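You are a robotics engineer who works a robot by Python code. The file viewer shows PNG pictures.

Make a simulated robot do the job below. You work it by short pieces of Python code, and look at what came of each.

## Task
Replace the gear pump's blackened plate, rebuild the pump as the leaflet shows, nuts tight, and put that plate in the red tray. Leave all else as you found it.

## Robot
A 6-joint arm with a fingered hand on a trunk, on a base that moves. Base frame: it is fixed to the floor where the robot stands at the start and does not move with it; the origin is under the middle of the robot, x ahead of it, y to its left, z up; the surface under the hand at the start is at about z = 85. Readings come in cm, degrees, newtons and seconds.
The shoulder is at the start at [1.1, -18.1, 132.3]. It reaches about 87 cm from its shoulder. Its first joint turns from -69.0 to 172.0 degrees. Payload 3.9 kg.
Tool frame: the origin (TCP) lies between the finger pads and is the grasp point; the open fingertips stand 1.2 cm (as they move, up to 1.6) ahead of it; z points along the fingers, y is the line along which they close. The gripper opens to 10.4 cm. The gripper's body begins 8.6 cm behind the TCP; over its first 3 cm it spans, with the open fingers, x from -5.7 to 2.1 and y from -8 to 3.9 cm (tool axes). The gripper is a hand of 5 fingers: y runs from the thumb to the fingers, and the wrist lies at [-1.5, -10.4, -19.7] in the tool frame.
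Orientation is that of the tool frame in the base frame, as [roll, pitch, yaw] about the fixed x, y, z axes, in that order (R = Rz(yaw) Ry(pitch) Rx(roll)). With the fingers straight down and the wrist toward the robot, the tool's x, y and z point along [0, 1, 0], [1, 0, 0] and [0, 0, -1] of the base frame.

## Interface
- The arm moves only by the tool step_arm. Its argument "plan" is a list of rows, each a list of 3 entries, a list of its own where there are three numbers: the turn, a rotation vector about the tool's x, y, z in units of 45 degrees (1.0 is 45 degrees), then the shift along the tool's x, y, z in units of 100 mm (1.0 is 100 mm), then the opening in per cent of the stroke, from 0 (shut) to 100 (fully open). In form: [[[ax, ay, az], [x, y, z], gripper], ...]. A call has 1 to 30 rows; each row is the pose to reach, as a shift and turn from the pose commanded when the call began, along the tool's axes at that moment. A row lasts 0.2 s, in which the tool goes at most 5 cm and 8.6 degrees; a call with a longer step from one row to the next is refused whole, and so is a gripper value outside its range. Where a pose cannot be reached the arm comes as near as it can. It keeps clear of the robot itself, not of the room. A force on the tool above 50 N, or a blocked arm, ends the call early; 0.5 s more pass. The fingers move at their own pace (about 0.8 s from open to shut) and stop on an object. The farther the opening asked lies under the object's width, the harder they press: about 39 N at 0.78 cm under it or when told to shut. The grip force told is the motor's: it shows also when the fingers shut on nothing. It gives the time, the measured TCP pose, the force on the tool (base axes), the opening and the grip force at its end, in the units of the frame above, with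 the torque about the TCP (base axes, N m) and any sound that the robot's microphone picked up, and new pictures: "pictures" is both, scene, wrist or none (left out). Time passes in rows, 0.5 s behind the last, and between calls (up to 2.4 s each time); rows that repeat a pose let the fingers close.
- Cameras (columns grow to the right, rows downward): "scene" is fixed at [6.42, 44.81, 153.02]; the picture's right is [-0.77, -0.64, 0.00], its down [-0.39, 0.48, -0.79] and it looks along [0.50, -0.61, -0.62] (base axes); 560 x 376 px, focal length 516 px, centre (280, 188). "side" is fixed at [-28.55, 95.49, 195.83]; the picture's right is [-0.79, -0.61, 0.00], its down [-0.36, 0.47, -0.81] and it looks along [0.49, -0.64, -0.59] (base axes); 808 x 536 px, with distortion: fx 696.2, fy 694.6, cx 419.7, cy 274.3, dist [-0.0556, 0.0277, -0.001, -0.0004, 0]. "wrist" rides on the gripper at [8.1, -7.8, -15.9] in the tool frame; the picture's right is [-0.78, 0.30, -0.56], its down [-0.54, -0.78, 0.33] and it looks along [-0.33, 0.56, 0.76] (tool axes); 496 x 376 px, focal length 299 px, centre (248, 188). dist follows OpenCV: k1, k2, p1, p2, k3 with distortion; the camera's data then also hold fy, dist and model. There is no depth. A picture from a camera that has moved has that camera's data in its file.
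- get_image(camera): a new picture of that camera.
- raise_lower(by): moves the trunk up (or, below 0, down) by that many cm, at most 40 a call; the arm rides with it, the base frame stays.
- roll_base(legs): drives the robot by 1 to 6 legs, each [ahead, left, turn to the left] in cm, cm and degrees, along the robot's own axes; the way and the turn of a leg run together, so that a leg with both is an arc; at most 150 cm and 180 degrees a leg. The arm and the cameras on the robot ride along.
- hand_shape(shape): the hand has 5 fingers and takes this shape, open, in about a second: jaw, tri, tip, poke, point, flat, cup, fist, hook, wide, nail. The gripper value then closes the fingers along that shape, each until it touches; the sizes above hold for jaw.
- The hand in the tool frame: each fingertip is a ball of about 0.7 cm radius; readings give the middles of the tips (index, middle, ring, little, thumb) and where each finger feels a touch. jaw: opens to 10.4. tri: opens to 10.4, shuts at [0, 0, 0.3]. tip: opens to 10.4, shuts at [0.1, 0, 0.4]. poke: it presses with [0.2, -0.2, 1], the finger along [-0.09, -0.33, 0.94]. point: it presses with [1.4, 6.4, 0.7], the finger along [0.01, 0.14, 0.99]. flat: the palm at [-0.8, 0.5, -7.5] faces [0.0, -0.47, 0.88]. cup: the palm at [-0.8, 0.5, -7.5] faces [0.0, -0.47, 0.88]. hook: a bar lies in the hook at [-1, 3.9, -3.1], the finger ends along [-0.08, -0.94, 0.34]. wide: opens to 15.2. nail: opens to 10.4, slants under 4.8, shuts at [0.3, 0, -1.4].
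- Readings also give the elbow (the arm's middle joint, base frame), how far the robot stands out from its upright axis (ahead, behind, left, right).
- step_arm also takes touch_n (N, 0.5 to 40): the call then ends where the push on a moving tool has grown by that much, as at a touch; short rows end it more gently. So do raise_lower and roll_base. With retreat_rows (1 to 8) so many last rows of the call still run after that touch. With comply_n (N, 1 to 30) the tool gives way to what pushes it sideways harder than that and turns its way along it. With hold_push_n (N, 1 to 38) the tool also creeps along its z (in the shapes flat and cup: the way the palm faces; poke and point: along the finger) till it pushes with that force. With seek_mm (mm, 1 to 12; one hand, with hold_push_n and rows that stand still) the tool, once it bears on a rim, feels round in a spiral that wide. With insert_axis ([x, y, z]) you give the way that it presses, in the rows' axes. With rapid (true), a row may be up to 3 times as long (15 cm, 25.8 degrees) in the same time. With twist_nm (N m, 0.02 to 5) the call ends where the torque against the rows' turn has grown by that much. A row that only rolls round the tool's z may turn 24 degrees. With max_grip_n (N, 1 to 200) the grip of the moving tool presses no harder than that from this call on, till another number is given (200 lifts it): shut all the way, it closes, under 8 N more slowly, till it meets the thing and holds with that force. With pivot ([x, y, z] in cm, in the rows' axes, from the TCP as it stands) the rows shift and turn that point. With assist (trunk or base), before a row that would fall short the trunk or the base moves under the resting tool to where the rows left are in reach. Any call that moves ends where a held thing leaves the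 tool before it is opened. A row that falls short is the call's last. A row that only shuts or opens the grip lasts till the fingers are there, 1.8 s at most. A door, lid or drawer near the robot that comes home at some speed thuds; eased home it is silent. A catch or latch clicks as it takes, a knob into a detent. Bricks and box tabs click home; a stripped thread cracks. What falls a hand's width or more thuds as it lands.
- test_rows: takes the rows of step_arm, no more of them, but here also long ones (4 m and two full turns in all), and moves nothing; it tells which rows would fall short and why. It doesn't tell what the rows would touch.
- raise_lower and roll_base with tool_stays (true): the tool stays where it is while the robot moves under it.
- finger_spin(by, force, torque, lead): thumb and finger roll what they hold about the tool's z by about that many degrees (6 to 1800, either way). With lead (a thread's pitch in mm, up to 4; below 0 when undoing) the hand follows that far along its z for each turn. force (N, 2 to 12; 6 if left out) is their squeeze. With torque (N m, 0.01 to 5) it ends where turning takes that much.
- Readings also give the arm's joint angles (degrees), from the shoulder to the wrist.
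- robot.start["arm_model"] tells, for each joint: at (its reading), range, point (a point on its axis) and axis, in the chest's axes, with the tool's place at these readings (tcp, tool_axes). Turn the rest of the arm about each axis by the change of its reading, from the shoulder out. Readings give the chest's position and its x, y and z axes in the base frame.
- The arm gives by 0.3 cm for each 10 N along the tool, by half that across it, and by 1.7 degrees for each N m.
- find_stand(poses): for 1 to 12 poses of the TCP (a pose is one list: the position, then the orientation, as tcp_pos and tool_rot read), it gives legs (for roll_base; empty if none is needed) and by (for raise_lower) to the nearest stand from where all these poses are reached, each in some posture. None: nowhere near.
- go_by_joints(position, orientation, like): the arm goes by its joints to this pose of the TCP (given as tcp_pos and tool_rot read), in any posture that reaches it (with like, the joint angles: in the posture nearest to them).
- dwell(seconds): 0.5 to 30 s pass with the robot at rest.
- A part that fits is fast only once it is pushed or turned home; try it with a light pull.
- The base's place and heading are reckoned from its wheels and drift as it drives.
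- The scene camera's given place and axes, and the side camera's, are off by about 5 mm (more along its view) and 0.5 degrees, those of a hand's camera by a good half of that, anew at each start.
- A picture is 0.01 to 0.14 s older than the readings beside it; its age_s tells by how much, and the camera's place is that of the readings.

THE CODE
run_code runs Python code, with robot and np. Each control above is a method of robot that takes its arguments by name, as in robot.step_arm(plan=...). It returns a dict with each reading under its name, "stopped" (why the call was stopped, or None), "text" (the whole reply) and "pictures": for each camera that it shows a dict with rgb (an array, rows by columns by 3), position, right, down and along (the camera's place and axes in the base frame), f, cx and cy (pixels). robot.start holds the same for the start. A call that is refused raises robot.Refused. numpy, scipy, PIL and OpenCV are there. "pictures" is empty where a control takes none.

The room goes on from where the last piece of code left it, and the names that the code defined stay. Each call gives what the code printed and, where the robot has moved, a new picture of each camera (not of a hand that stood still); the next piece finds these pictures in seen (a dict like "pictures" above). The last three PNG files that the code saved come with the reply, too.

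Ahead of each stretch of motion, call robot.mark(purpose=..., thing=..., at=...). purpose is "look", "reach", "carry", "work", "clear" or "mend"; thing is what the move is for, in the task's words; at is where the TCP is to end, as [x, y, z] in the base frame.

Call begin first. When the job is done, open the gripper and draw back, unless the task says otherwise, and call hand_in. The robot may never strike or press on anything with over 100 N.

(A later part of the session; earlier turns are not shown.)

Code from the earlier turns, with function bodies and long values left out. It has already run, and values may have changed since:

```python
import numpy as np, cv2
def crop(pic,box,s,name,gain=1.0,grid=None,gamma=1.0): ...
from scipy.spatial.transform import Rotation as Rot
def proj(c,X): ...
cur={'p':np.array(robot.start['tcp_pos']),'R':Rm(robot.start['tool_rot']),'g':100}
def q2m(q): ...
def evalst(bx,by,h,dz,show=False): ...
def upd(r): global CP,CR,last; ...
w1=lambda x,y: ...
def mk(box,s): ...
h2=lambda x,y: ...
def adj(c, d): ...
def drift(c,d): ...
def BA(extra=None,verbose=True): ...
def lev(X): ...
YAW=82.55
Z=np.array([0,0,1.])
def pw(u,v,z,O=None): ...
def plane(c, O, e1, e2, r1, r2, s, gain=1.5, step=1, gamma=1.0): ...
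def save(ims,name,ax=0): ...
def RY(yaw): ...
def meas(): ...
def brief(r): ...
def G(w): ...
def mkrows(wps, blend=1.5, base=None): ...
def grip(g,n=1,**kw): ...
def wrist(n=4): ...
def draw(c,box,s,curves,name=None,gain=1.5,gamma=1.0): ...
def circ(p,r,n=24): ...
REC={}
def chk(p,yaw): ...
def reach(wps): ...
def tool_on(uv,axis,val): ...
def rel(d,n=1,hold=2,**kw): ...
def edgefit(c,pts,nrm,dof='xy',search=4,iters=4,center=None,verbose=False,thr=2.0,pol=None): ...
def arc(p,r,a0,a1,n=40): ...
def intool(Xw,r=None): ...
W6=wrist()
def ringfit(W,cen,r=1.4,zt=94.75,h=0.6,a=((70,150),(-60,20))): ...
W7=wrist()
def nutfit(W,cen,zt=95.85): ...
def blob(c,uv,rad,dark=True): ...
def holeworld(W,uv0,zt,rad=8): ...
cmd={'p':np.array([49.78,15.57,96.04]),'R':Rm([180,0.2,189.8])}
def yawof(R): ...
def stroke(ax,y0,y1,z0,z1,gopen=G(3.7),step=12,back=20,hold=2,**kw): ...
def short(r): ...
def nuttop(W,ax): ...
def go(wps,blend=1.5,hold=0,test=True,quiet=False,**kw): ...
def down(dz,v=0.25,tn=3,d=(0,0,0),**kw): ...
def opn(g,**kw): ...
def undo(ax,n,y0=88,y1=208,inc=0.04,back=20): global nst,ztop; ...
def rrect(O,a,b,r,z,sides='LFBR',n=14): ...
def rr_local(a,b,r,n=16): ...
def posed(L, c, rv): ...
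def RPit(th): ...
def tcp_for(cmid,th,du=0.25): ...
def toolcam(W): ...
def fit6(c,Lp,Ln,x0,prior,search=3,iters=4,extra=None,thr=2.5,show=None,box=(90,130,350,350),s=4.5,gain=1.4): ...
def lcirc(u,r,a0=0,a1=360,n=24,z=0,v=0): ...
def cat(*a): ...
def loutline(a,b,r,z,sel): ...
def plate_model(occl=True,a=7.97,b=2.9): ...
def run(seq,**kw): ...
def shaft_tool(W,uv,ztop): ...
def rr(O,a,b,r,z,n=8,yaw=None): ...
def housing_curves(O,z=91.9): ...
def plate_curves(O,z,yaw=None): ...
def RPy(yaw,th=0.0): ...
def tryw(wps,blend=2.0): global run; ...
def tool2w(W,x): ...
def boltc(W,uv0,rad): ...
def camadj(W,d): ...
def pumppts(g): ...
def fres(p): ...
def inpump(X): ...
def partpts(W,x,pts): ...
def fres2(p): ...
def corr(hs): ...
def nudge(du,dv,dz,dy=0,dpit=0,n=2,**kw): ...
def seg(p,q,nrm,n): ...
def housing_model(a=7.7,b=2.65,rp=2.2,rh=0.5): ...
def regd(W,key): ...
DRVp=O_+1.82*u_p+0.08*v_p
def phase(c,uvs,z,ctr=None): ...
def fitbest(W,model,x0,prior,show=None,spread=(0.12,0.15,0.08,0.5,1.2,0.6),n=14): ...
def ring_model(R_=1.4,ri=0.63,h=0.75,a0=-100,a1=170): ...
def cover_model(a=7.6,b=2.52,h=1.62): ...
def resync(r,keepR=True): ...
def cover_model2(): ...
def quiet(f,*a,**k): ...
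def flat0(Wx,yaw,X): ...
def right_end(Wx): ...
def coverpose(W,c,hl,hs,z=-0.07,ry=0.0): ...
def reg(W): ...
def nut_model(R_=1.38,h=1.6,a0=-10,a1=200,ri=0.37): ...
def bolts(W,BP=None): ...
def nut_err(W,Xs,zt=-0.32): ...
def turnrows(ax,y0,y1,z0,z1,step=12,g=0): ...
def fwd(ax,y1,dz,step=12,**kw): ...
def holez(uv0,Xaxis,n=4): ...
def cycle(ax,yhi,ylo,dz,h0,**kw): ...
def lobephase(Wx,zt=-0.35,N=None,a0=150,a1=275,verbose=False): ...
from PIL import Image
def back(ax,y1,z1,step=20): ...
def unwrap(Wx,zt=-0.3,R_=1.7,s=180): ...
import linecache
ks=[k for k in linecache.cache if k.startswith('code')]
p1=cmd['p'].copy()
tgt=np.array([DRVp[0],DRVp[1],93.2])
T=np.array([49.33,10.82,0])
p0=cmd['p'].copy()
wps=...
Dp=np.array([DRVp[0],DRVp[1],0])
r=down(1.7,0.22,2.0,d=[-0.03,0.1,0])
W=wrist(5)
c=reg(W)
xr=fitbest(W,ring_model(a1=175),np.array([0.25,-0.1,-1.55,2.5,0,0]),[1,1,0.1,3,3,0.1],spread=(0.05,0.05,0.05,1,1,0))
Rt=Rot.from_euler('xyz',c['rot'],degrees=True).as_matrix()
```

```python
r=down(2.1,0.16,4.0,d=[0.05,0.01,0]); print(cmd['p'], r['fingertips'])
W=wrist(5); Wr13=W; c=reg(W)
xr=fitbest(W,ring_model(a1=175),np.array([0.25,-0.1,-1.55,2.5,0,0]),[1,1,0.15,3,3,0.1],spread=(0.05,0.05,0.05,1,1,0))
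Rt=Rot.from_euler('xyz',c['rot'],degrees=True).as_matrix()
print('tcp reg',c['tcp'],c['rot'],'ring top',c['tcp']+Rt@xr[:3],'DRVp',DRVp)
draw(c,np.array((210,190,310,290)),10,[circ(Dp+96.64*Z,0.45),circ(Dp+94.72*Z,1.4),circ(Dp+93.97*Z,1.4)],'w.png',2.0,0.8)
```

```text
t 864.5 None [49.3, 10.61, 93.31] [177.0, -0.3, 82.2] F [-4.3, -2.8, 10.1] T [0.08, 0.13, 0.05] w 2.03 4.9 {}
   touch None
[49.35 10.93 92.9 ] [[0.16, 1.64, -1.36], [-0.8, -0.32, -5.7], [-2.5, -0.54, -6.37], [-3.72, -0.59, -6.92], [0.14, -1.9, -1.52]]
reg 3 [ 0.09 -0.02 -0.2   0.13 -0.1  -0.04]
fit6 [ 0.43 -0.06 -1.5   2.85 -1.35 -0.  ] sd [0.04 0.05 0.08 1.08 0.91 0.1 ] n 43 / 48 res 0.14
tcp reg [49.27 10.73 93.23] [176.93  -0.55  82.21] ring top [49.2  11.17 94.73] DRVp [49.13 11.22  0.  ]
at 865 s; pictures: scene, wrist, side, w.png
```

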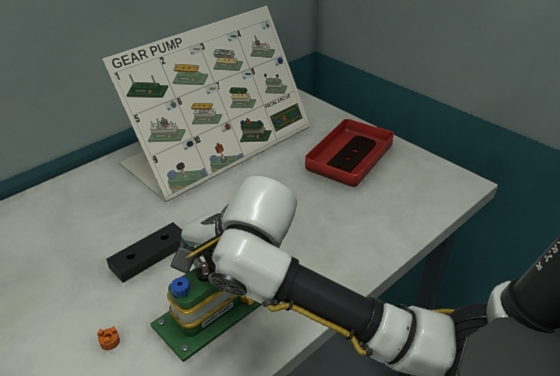

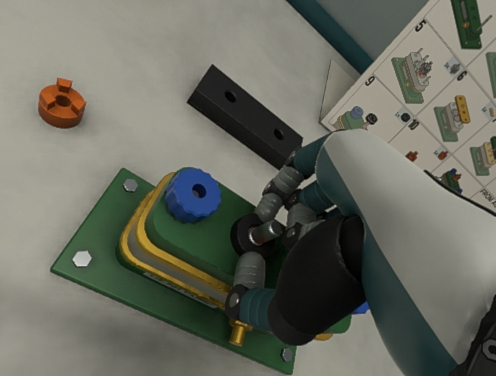

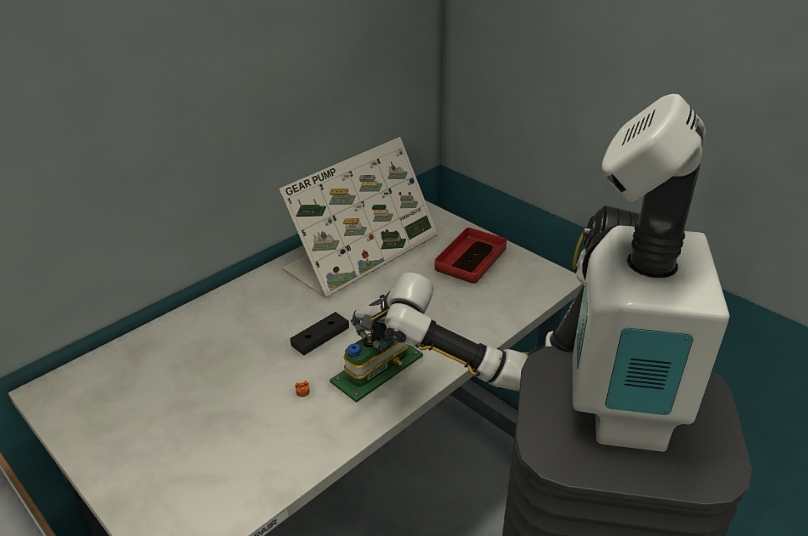

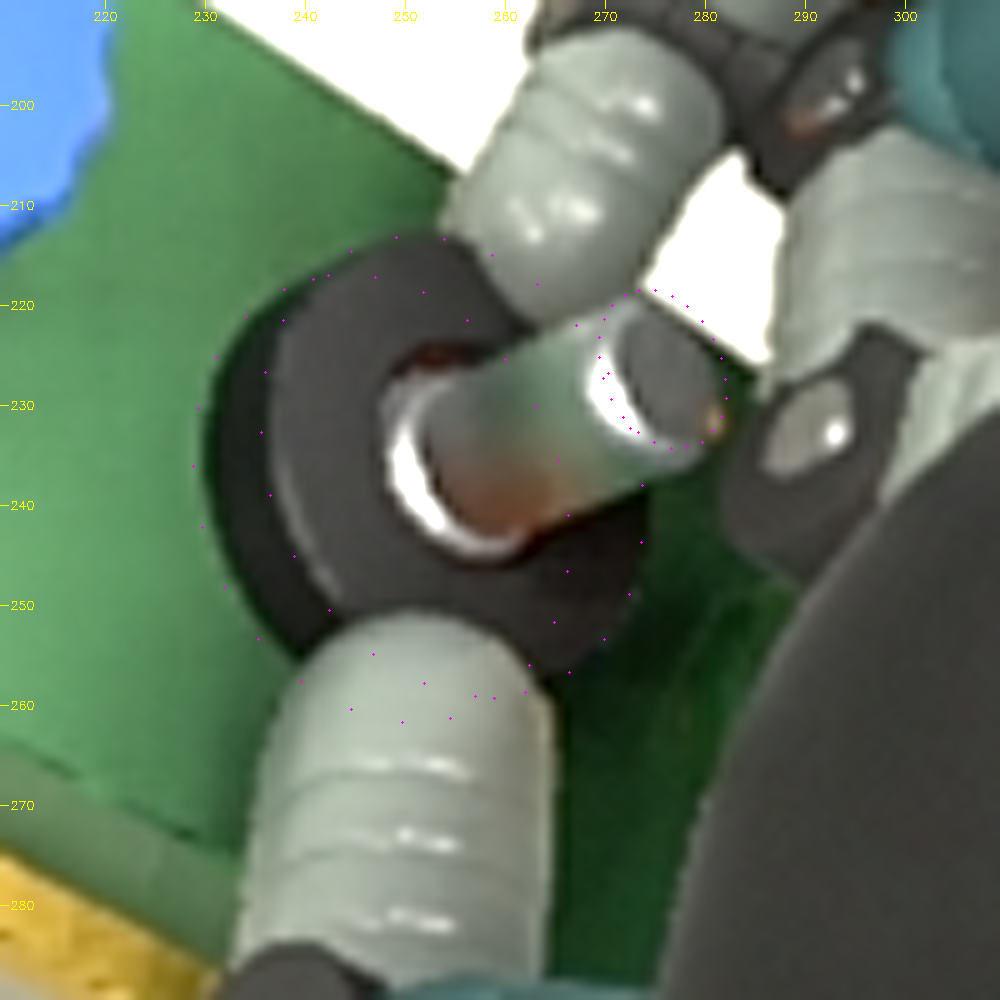

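```python
print(last['text'][:700])
ims=[]
for nm in ['Wr0','Wr1','W6','W7','W8','Wr13']:
    Wx=globals()[nm]; print(nm,Wx['tcp'],Wx['rot'])
    cc_=proj(Wx,np.array([Dp+94.7*Z]))[0].astype(int)
    ims.append(crop(Wx,(cc_[0]-35,cc_[1]-35,cc_[0]+35,cc_[1]+35),6,None,2.0,None,0.8))
Image.fromarray(np.vstack([np.hstack(ims[:3]),np.hstack(ims[3:])])).save('a.png')
```

```text
t: 864.5
tcp_pos: [49.3, 10.61, 93.31]
tool_rot: [177.0, -0.3, 82.2]
ft_force: [-4.3, -2.8, 10.1]
torque: [0.08, 0.13, 0.05]
grip_width: 2.03
grip_force: 4.9
shape: nail
fingertips: [[0.16, 1.64, -1.36], [-0.8, -0.32, -5.7], [-2.5, -0.54, -6.37], [-3.72, -0.59, -6.92], [0.14, -1.9, -1.52]]
joint angles: [9.9, -2.1, 0.0, 105.4, -23.8, -81.1, 31.5]
elbow: [10.6, 3.5, 100.33]
joints allow a turn about the tool's z of: [80.0, -130.0]
trunk travel left (down, up): [-42.7, 3.1]
robot x, y, heading: [-5.82, 14.09, 27.5]
stands out: [52.8, 31.5, 28.9, 34.5]
chest position: [-8.48, 12.18, 132.31]
chest axes: [[0.887, 0.4617, -0.0025], [-0.4617, 0.887, 0.0019], [0.0031, -0.0005, 1.0]]
Wr0 [49.01 11.19 95.1 ] [178.4, 0.0, 82.5]
Wr1 [49.14 10.85 93.36] [177.1, -0.1, 82.5]
W6 [49.   10.9  94.25] [177.1, 0.0, 82.4]
W7 [49.29 10.97 93.34] [176.9, -0.2, 82.4]
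W8 [49.48 15.64 97.58] [180.0, -0.1, 90.2]
Wr13 [49.3  10.61 93.31] [177.0, -0.3, 82.2]
at 865 s; pictures: a.png
```

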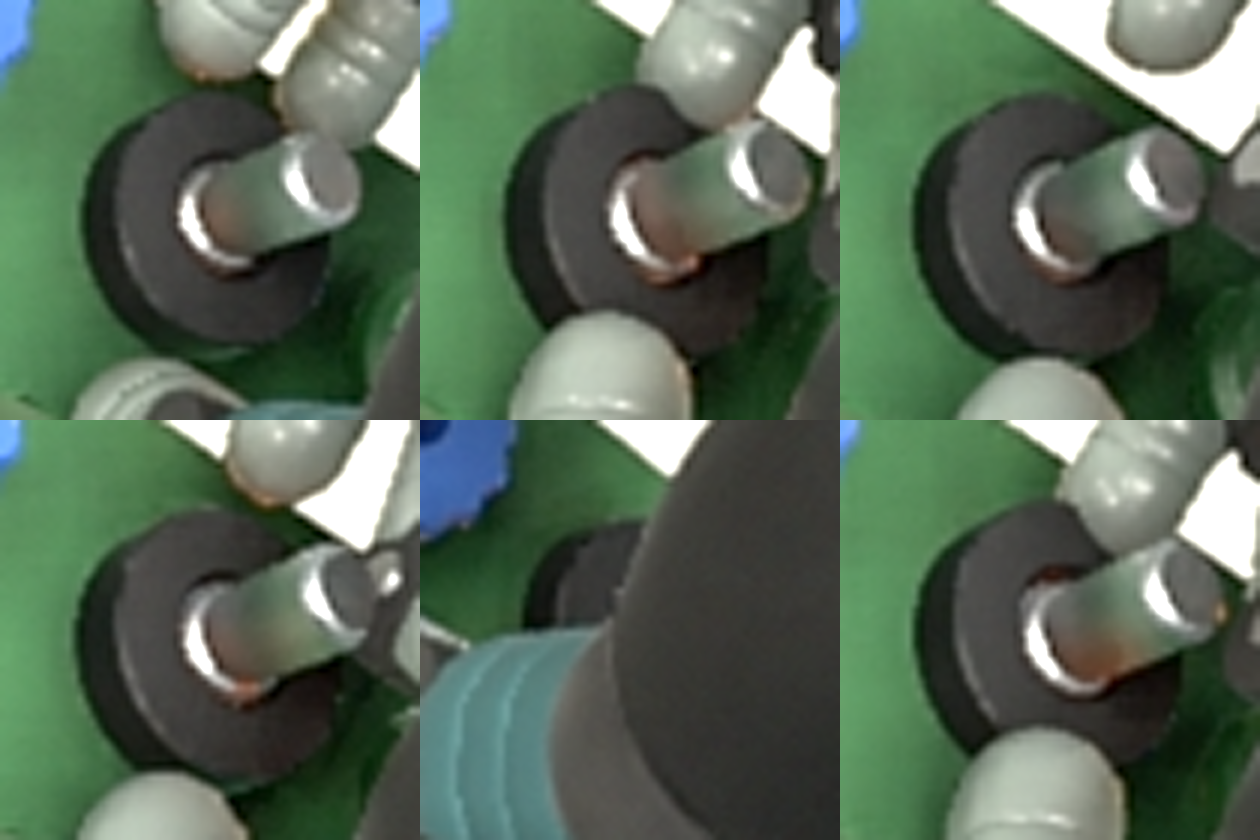

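```python
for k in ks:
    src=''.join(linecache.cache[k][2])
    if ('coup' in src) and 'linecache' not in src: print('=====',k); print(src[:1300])
for k in ['coup_pump','coup_park']:
    v=REC[k]; print(k,{a:(b if not isinstance(b,dict) else '...') for a,b in v.items()} if isinstance(v,dict) else [x if not isinstance(x,dict) else '...' for x in v])
ims=[]
for nm in ['Wc0','Wc1','Wc2','Wc3']:
    Wx=globals()[nm]; print(nm,Wx['tcp'],Wx['rot'])
    ims.append(crop(Wx,(190,180,320,300),5,None,1.6,10,0.8))
Image.fromarray(np.vstack([np.hstack(ims[:2]),np.hstack(ims[2:])])).save('a.png')
```

```text
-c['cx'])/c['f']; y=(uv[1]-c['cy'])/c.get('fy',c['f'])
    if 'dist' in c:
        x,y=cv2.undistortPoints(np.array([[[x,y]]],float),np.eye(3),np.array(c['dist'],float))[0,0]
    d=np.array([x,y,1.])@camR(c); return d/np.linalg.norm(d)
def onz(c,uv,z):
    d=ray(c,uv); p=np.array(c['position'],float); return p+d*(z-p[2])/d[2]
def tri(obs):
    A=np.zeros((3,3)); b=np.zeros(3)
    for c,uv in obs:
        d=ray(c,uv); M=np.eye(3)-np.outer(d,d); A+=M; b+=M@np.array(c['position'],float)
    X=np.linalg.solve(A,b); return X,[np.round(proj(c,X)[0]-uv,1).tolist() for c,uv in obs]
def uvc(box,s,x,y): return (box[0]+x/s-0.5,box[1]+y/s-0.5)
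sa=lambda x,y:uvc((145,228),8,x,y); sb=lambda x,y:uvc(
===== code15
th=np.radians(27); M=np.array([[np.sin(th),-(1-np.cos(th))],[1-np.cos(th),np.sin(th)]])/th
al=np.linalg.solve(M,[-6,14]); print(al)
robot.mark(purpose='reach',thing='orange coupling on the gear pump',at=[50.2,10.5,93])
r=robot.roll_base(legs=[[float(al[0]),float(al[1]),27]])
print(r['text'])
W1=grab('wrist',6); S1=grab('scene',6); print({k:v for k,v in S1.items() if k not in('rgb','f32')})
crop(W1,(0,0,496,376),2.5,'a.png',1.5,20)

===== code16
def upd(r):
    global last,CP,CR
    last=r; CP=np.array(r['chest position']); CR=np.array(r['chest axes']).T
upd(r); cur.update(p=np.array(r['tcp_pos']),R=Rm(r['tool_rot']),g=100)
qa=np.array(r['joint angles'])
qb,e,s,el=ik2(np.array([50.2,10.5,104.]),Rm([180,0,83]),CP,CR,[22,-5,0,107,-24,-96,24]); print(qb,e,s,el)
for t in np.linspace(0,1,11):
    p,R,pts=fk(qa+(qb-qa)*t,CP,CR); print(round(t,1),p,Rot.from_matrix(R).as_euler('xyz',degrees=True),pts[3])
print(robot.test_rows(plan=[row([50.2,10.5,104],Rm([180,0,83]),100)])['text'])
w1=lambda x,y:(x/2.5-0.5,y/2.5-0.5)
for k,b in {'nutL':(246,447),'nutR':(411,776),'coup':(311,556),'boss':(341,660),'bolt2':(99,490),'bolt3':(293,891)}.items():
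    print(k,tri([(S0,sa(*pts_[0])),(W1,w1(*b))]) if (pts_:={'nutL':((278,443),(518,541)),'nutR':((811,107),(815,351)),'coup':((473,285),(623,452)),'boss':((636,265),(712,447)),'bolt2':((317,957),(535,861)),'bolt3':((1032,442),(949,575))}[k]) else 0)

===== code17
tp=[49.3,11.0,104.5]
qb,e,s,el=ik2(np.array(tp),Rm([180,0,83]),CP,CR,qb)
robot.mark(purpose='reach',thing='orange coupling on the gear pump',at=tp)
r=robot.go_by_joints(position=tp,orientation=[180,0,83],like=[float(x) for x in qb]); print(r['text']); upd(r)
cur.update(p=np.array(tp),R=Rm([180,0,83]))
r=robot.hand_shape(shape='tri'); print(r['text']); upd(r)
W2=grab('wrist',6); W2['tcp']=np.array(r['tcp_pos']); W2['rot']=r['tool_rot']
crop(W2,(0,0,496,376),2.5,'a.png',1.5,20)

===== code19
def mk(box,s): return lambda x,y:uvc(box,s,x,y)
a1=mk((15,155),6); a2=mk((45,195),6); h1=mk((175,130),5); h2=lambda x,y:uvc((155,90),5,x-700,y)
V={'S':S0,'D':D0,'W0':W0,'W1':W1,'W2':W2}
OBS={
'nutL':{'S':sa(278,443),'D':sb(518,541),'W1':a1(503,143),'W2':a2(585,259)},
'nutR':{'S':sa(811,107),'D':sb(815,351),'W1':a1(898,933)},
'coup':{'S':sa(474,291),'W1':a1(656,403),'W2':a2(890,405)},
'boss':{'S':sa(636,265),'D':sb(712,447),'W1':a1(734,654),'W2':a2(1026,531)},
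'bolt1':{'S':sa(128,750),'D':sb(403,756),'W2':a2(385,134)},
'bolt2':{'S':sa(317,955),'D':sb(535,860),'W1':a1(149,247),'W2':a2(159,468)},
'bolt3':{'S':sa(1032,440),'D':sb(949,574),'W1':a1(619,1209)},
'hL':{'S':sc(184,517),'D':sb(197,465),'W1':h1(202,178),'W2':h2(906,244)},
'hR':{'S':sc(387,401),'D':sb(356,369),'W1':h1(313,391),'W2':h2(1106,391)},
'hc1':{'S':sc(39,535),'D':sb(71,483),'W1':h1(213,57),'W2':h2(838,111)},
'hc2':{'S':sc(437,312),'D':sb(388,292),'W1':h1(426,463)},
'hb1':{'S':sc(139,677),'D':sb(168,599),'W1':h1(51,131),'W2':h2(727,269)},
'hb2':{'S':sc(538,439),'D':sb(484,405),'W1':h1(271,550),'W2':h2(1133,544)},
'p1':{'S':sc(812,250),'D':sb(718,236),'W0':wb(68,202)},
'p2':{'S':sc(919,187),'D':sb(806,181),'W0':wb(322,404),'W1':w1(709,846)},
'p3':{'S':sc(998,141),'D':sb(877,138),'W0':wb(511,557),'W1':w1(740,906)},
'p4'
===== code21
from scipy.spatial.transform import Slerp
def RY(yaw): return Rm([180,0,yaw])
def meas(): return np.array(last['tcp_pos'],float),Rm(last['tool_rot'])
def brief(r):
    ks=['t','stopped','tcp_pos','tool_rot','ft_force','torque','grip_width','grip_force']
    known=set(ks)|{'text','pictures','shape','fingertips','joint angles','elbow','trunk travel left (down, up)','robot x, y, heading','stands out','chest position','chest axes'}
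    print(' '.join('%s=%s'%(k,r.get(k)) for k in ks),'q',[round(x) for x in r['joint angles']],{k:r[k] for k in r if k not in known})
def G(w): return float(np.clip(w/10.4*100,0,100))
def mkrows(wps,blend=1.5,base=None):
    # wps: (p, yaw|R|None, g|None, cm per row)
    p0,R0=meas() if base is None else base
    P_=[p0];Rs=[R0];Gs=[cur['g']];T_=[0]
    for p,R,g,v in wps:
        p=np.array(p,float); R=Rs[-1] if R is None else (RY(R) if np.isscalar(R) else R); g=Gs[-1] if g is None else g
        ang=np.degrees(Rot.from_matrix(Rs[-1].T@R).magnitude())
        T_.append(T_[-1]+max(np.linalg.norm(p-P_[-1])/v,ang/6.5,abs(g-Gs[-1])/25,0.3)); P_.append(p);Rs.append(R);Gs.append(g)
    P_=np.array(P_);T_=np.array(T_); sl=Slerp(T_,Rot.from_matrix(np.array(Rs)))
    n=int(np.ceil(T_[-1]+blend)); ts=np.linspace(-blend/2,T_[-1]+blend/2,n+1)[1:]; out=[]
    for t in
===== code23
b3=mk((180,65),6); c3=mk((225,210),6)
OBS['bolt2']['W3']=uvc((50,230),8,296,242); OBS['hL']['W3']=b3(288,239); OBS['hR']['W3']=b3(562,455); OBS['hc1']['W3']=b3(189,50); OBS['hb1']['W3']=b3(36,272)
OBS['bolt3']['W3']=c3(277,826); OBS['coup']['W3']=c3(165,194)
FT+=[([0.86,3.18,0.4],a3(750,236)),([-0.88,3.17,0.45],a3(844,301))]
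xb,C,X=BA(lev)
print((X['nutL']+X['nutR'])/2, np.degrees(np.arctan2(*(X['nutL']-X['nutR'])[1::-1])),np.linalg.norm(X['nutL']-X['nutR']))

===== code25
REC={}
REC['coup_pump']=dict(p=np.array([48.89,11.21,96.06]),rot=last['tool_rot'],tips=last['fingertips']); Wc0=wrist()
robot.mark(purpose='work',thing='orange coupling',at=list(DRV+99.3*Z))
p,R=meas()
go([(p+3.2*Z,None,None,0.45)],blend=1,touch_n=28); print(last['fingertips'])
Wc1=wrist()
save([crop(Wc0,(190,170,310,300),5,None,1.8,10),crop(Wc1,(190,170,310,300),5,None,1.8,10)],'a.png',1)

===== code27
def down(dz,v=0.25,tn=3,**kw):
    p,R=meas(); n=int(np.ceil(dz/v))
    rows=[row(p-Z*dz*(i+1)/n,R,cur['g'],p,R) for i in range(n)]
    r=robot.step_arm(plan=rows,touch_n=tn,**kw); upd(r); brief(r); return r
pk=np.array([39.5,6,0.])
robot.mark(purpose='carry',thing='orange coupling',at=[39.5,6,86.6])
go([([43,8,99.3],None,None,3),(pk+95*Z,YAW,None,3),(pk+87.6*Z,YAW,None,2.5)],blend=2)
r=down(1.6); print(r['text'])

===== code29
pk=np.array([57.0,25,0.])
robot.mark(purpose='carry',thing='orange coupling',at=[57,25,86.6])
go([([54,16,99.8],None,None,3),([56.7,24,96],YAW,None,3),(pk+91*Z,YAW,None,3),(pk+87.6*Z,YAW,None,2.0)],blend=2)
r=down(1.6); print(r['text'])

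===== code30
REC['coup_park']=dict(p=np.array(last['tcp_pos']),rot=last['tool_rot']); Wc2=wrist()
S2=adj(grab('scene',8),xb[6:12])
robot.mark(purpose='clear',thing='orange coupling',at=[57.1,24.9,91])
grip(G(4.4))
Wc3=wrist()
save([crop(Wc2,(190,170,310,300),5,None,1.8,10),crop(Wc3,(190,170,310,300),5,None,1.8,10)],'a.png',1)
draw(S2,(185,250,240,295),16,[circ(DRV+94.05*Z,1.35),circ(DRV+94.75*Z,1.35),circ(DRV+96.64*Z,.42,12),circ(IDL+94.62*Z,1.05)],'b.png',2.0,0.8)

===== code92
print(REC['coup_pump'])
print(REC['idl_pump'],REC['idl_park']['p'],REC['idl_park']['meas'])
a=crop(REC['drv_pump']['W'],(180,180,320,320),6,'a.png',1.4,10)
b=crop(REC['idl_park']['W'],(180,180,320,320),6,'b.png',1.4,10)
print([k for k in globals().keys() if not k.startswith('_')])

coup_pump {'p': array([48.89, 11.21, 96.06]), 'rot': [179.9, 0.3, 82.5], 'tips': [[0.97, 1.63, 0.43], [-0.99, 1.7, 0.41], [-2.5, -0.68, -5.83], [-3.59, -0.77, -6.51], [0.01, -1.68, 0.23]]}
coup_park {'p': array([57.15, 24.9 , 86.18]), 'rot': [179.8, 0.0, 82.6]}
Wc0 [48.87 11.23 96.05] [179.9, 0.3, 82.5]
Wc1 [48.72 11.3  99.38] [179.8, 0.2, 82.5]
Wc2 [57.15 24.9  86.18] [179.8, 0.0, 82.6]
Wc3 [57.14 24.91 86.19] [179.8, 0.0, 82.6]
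at 865 s; pictures: a.png
```

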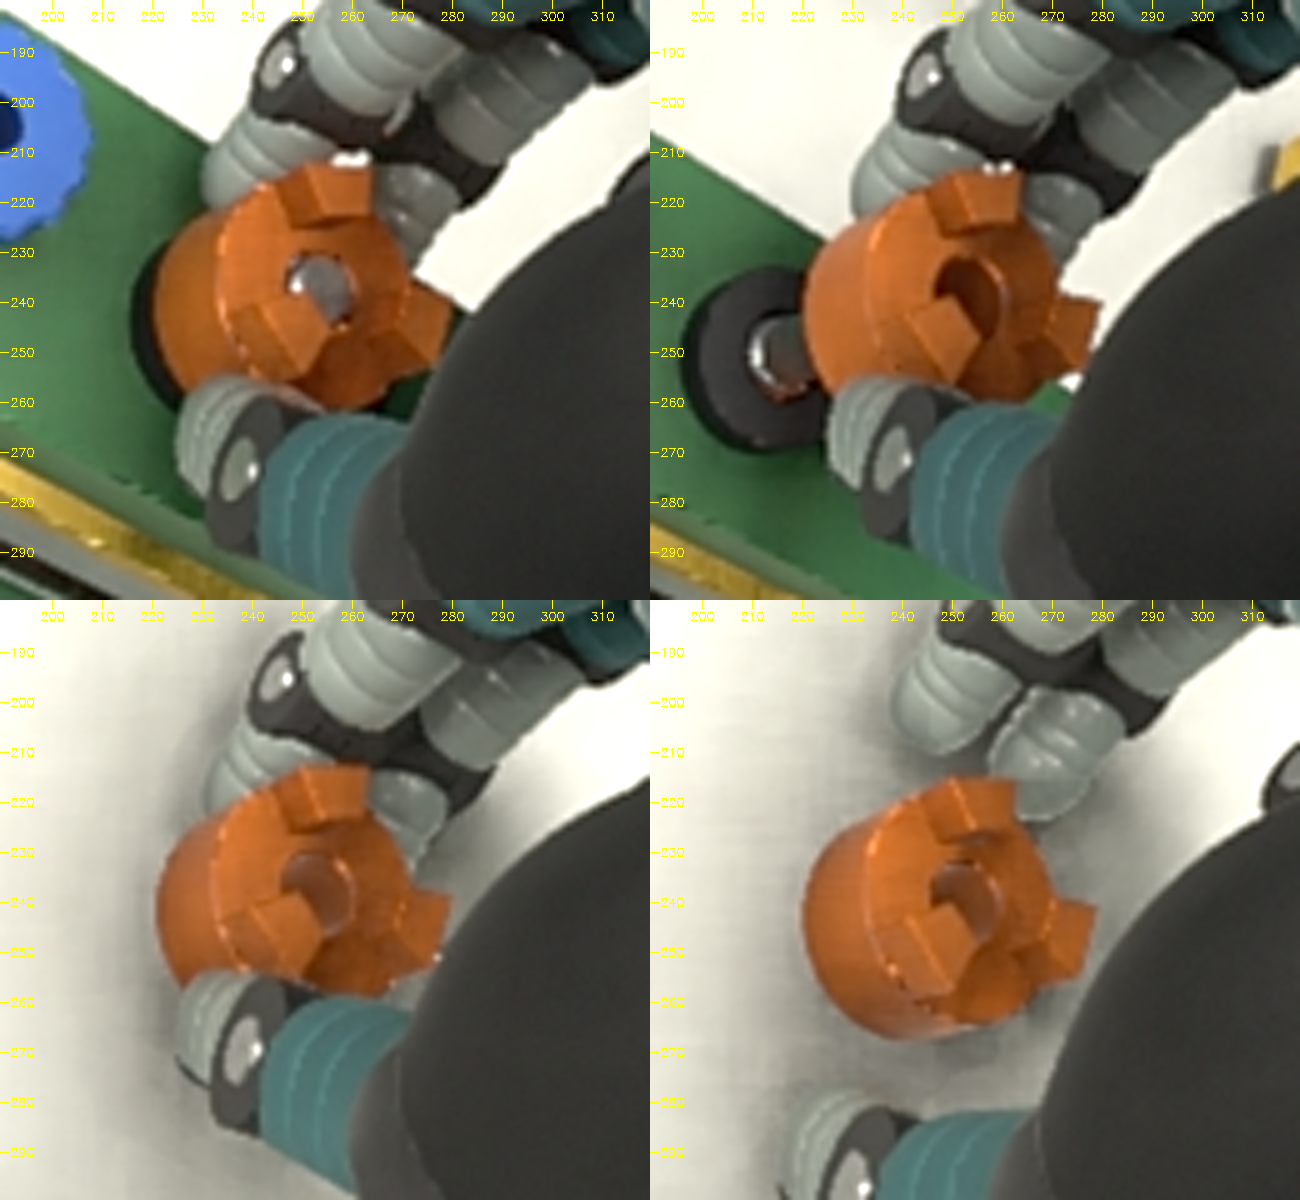

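```python
robot.mark(purpose='clear',thing='black ring',at=[49.3,10.9,97.6])
p0=cmd['p'].copy()
r=run([(p0+np.array([-0.05,0,0.45]),cmd['R'],G(2.6)),(p0+np.array([-0.05,0,0.55]),cmd['R'],G(3.5)),(p0+np.array([-0.05,0,1.3]),cmd['R'],G(3.6))]); short(r)
W=wrist(6); Wr14=W
res=[]
for Wx in [W6,W7,Wr14]:
    c=reg(Wx); Rt=Rot.from_euler('xyz',c['rot'],degrees=True).as_matrix()
    e0=Rot.from_matrix(Rt.T@RY(82.6)).as_euler('xyz',degrees=True)
    m=cat(lcirc(0,1.4,20,120,16,0.02),lcirc(0,1.4,-80,-5,10,0.75),lcirc(0,1.4,-75,0,8,0.03))
    xr=fitbest(Wx,m,np.r_[Rt.T@(Dp+94.73*Z-c['tcp']),e0],[0.3,0.3,0.3,0.5,0.5,0.1],spread=(0.05,0.05,0.05,0,0,0))
    print('ring top',c['tcp']+Rt@xr[:3])
    cc_=proj(c,np.array([Dp+94.7*Z]))[0].astype(int)
    res.append(draw(c,np.array((cc_[0]-30,cc_[1]-30,cc_[0]+30,cc_[1]+30)),8,[circ(Dp+96.64*Z,0.45),circ(Dp+94.72*Z,1.4),circ(Dp+93.97*Z,1.4)],None,2.0,0.8))
Image.fromarray(np.hstack(res)).save('a.png')
```

```text
t 866.0 None [49.23, 10.9, 94.31] [177.1, -0.3, 82.3] F [-0.1, -0.4, 0.2] T [0.02, 0.02, -0.01] w 3.59 0.1 {}
reg 3 [ 0.04 -0.1  -0.18  0.1  -0.08 -0.05]
fit6 [ 0.23  0.04 -0.58  2.82 -0.39 -0.26] sd [0.05 0.06 0.11 0.5  0.5  0.1 ] n 34 / 34 res 0.13
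ring top [49.07 11.14 94.7 ]
reg 3 [ 0.08 -0.02 -0.21  0.14 -0.09 -0.09]
fit6 [ 0.22 -0.22 -1.66  2.33 -0.71 -0.23] sd [0.05 0.06 0.11 0.49 0.51 0.1 ] n 33 / 34 res 0.13
ring top [49.02 11.25 94.96]
reg 3 [ 0.1  -0.   -0.16  0.11 -0.09 -0.04]
fit6 [ 0.22 -0.07 -0.58  2.66 -0.43 -0.33] sd [0.04 0.06 0.11 0.48 0.46 0.1 ] n 34 / 34 res 0.13
ring top [49.14 11.16 94.76]
at 866 s; pictures: scene, wrist, side, a.png
```

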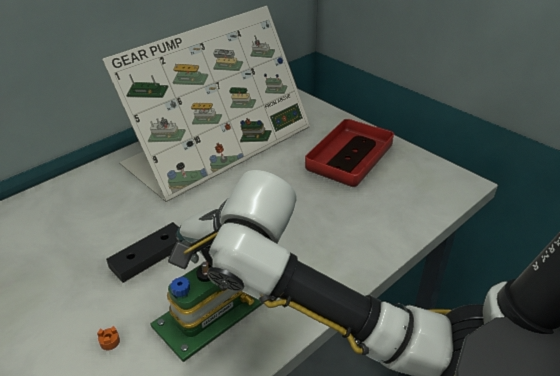

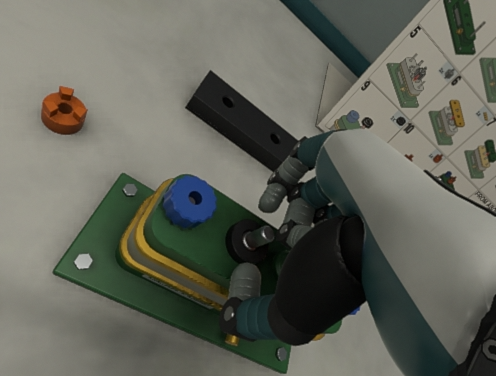

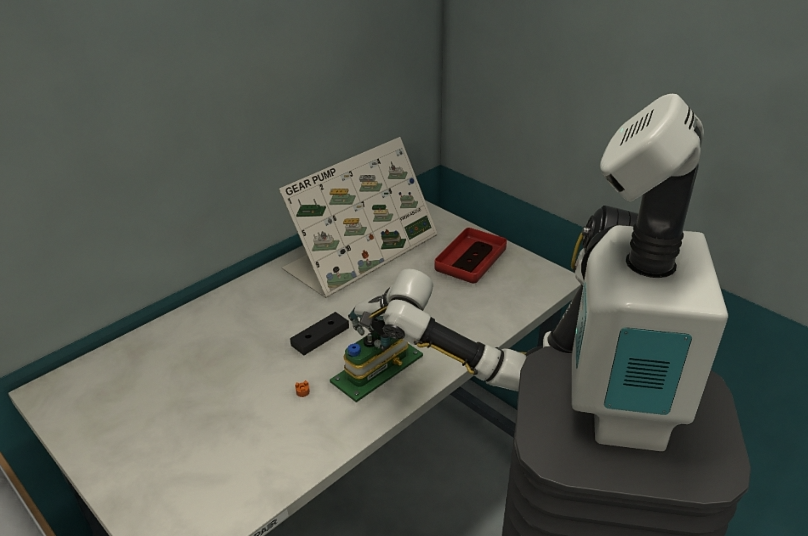

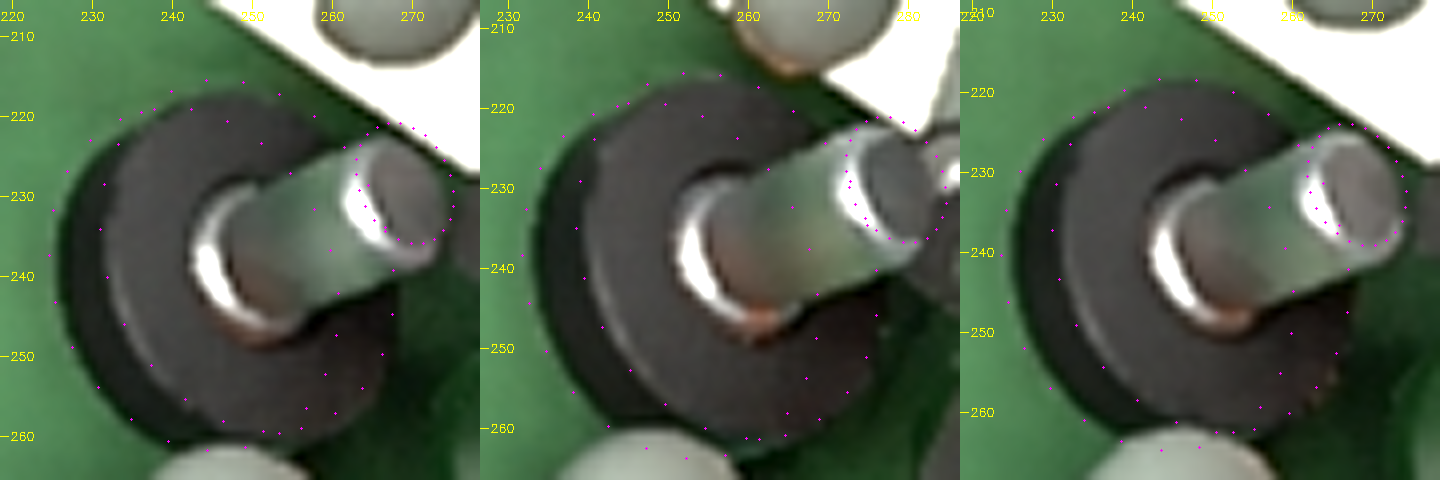

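```python
p0=cmd['p'].copy(); CK=np.array([57.14,24.91,0])
wps=[(np.r_[p0[:2],97.8],None,None,1.6),(np.array([54.5,17,98.0]),RY(YAW),None,3.0),(np.array([56.8,23.8,95.0]),None,None,3.0),(CK+91.3*Z,None,None,2.5)]
print(tryw(wps,1.4))
robot.mark(purpose='reach',thing='orange coupling',at=list(CK+86.4*Z))
r=go(wps,blend=1.4)
r=robot.hand_shape(shape='tri'); upd(r); cur['g']=100
r=go([(CK+89.0*Z,RY(YAW),G(4.6),0.8)],blend=0.5); print(r['fingertips'])
W=wrist(5); Wc4=W
def coup_model(R_=1.45,h=1.95):
    return cat(lcirc(0,R_,-75,20,16,h-0.05),lcirc(0,R_,-40,40,12,0.03),lcirc(0,0.5,60,200,10,0.0))
crop(W,(180,190,300,300),8,'w.png',1.5,10,0.8)
```

```text
ok 11 rows
t 868.6 None [57.15, 24.75, 91.42] [180.0, -0.3, 82.2] F [-0.3, 0.5, 0.6] T [-0.01, 0.01, 0.0] w 3.6 0.0 {}
   meas-cmd [ 0.01 -0.16  0.12] touch None
t 871.5 None [57.28, 24.87, 89.14] [180.0, -0.3, 82.3] F [-0.1, -0.2, 0.8] T [0.0, 0.0, 0.01] w 5.27 0.0 {}
   meas-cmd [ 0.14 -0.04  0.14] touch None
[[0.94, 3.09, 0.31], [-0.87, 2.95, 0.39], [-2.47, -0.69, -5.62], [-3.59, -0.82, -6.3], [-0.04, -3.7, 0.29]]
at 872 s; pictures: scene, wrist, side, w.png
```

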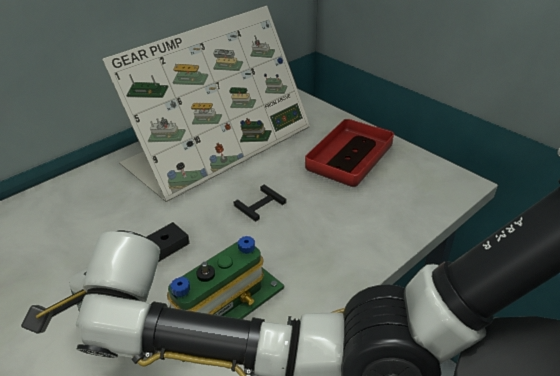

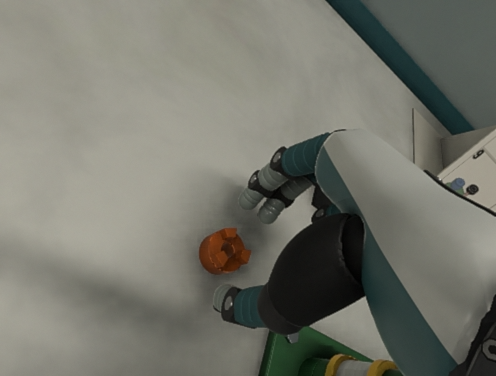

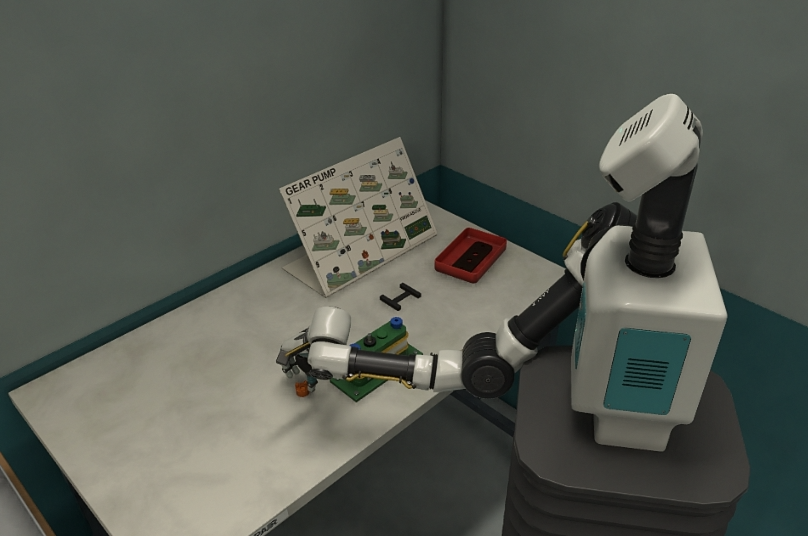

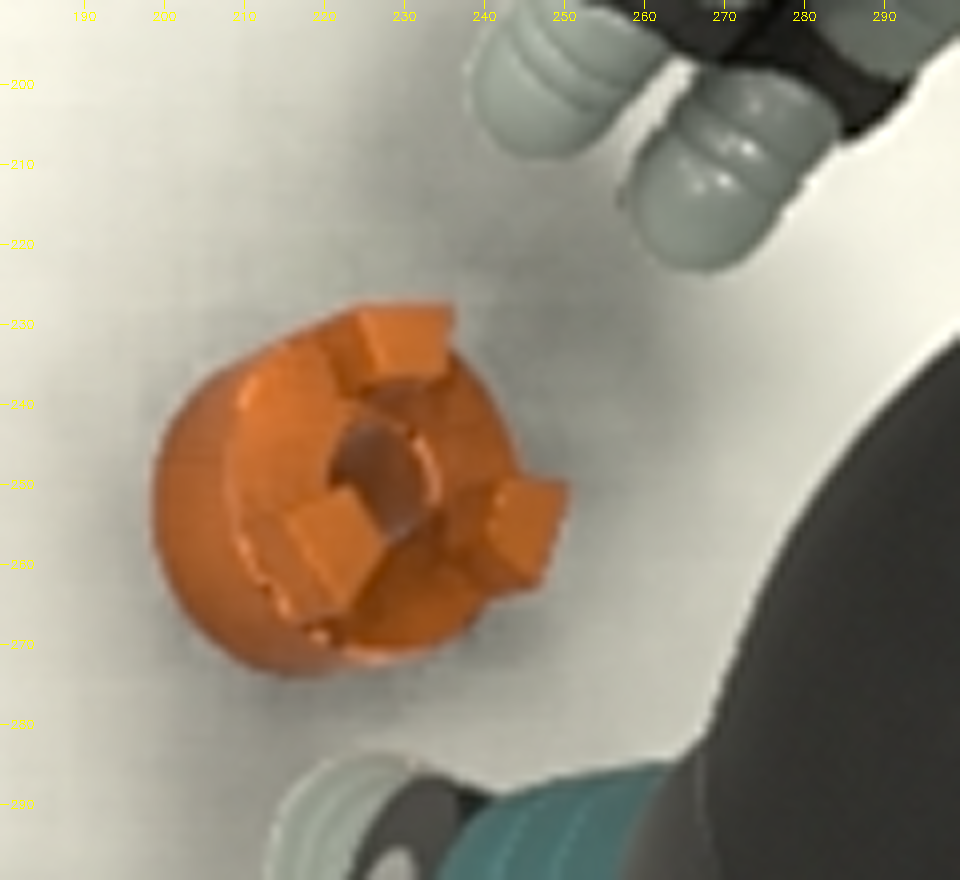

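```python
def coup_model(R_=1.45,h=1.6,lo=-120):
    return cat(lcirc(0,R_,lo,35,24,h-0.02),lcirc(0,R_,115,150,7,0.03),lcirc(0,R_,-150,-125,6,0.03),lcirc(0,R_,-30,30,8,0.05))
for R_,h in [(1.45,1.5),(1.45,1.7),(1.5,1.6),(1.4,1.6),(1.45,1.9)]:
    x0=np.r_[shaft_tool(W,(227,249.3),85.1+h),0,0,0]
    print(R_,h,np.round(x0,2)); xk=fitbest(W,coup_model(R_,h),x0,[0.5,0.5,0.15,0.3,0.3,0.1],spread=(0.05,0.05,0.05,0,0,0),n=6)
xk=fitbest(W,coup_model(1.45,1.6),np.r_[shaft_tool(W,(227,249.3),86.7),0,0,0],[0.5,0.5,0.15,0.3,0.3,0.1],spread=(0.05,0.05,0.05,0,0,0),show='w.png')
print(tool2w(W,xk))
```

```text
1.45 1.5 [-0.14 -0.14  2.54  0.    0.    0.  ]
fit6 [ 0.25 -0.24  2.17  0.12 -0.24  0.  ] sd [0.03 0.03 0.07 0.31 0.34 0.1 ] n 44 / 45 res 0.11
1.45 1.7 [-0.05 -0.23  2.34  0.    0.    0.  ]
fit6 [ 0.06 -0.07  2.51 -0.02 -0.09 -0.  ] sd [0.03 0.03 0.08 0.3  0.3  0.1 ] n 43 / 45 res 0.25
1.5 1.6 [-0.1  -0.18  2.44  0.    0.    0.  ]
fit6 [-0.07  0.07  2.86  0.09 -0.19  0.  ] sd [0.03 0.03 0.07 0.31 0.33 0.1 ] n 44 / 45 res 0.14
1.4 1.6 [-0.1  -0.18  2.44  0.    0.    0.  ]
fit6 [ 0.37 -0.37  1.83 -0.   -0.11  0.  ] sd [0.03 0.03 0.07 0.3  0.31 0.1 ] n 43 / 45 res 0.22
1.45 1.9 [ 0.04 -0.31  2.14  0.    0.    0.  ]
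fit6 [ 0.23 -0.18  1.95 -0.   -2.24 -0.  ] sd [0.05 0.04 0.13 0.29 0.29 0.1 ] n 36 / 45 res 0.15
fit6 [ 0.15 -0.15  2.35  0.03 -0.14  0.  ] sd [0.03 0.03 0.07 0.3  0.31 0.1 ] n 43 / 45 res 0.14
[57.15 25.05 86.79]
at 872 s; pictures: w.png
```

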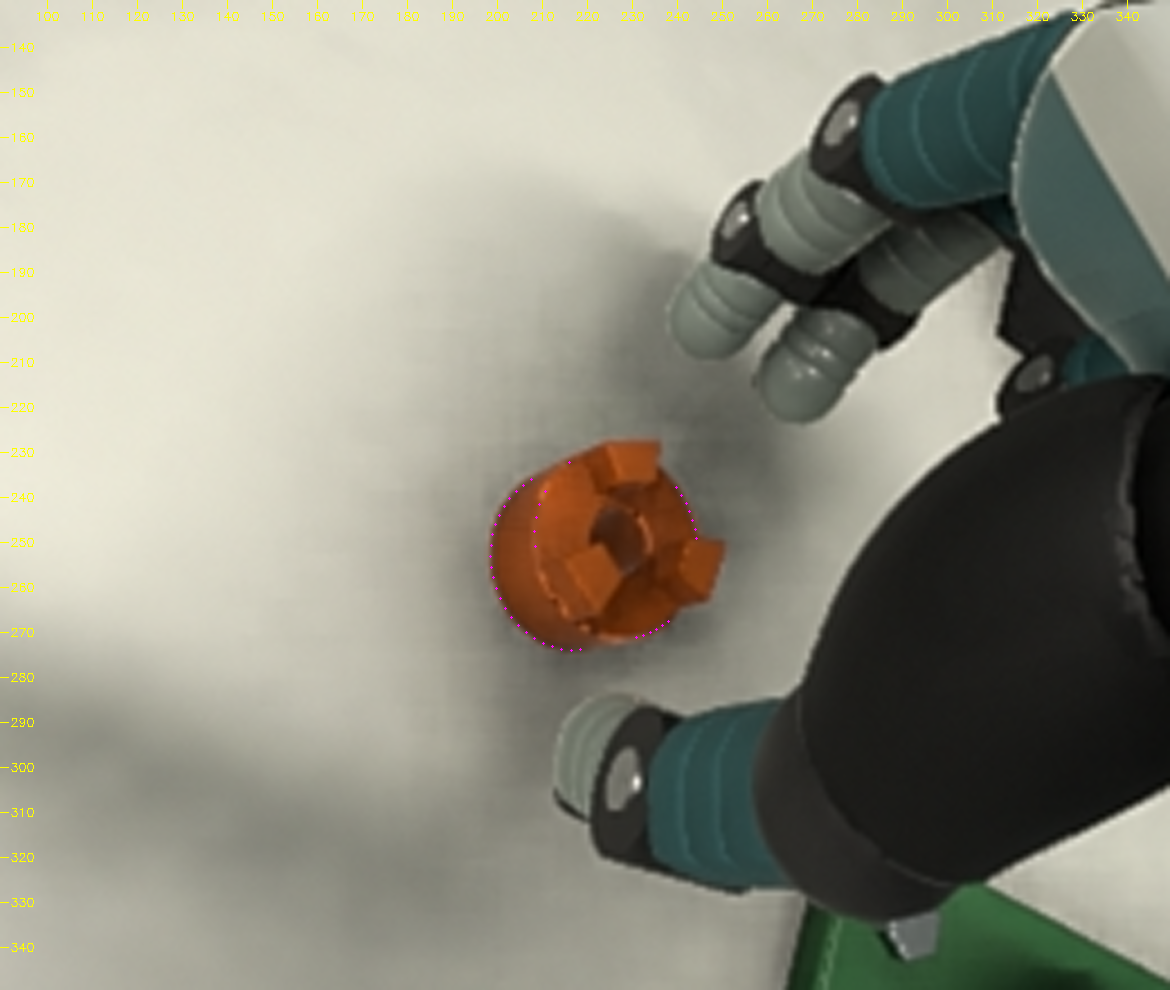

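```python
for nm in ['Wc0','Wc1','Wc2','Wc3']:
    Wx=globals()[nm]
    x_=fitbest(Wx,coup_model(1.47,1.55,lo=-25 if nm!='Wc3' else -120),np.r_[0.1,-0.1,-0.55,0,0,0],[0.3,0.3,0.2,0.5,0.5,0.1],spread=(0.05,0.05,0.05,0,0,0),n=6); print(nm,tool2w(Wx,x_))
r=down(2.7,0.45,3,d=[0.05,0.06,0])
W=wrist(4); Wc5=W
x_=fitbest(W,coup_model(1.47,1.55),np.r_[0.1,-0.1,-0.35,0,0,0],[0.3,0.3,0.2,0.5,0.5,0.1],spread=(0.05,0.05,0.05,0,0,0),n=6,show='w.png'); print(tool2w(W,x_))
```

```text
fit6 [ 0.26 -0.05 -0.95  0.19 -0.22 -0.  ] sd [0.04 0.05 0.09 0.49 0.42 0.1 ] n 42 / 45 res 0.15
Wc0 [48.85 11.5  97.  ]
fit6 [ 0.32 -0.06 -1.09  6.96 -1.5  -0.  ] sd [0.03 0.03 0.07 0.52 0.63 0.1 ] n 41 / 45 res 0.17
Wc1 [ 48.7   11.63 100.46]
fit6 [ 0.17  0.08 -0.68 -0.17 -4.12 -0.  ] sd [0.03 0.05 0.08 0.5  0.37 0.1 ] n 41 / 45 res 0.12
Wc2 [57.25 25.06 86.86]
fit6 [-0.    0.05 -0.43 -0.11  0.19  0.  ] sd [0.03 0.03 0.06 0.49 0.46 0.1 ] n 43 / 45 res 0.13
Wc3 [57.18 24.9  86.62]
t 873.3 None [57.43, 24.91, 86.48] [180.0, -0.3, 82.3] F [0.2, -0.1, 0.4] T [-0.01, -0.01, 0.0] w 4.56 0.0 {}
   touch None
fit6 [ 0.03 -0.16 -0.36  3.84  1.47  0.  ] sd [0.03 0.03 0.06 0.45 0.41 0.1 ] n 43 / 45 res 0.12
[57.27 24.96 86.84]
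at 873 s; pictures: scene, wrist, side, w.png
```

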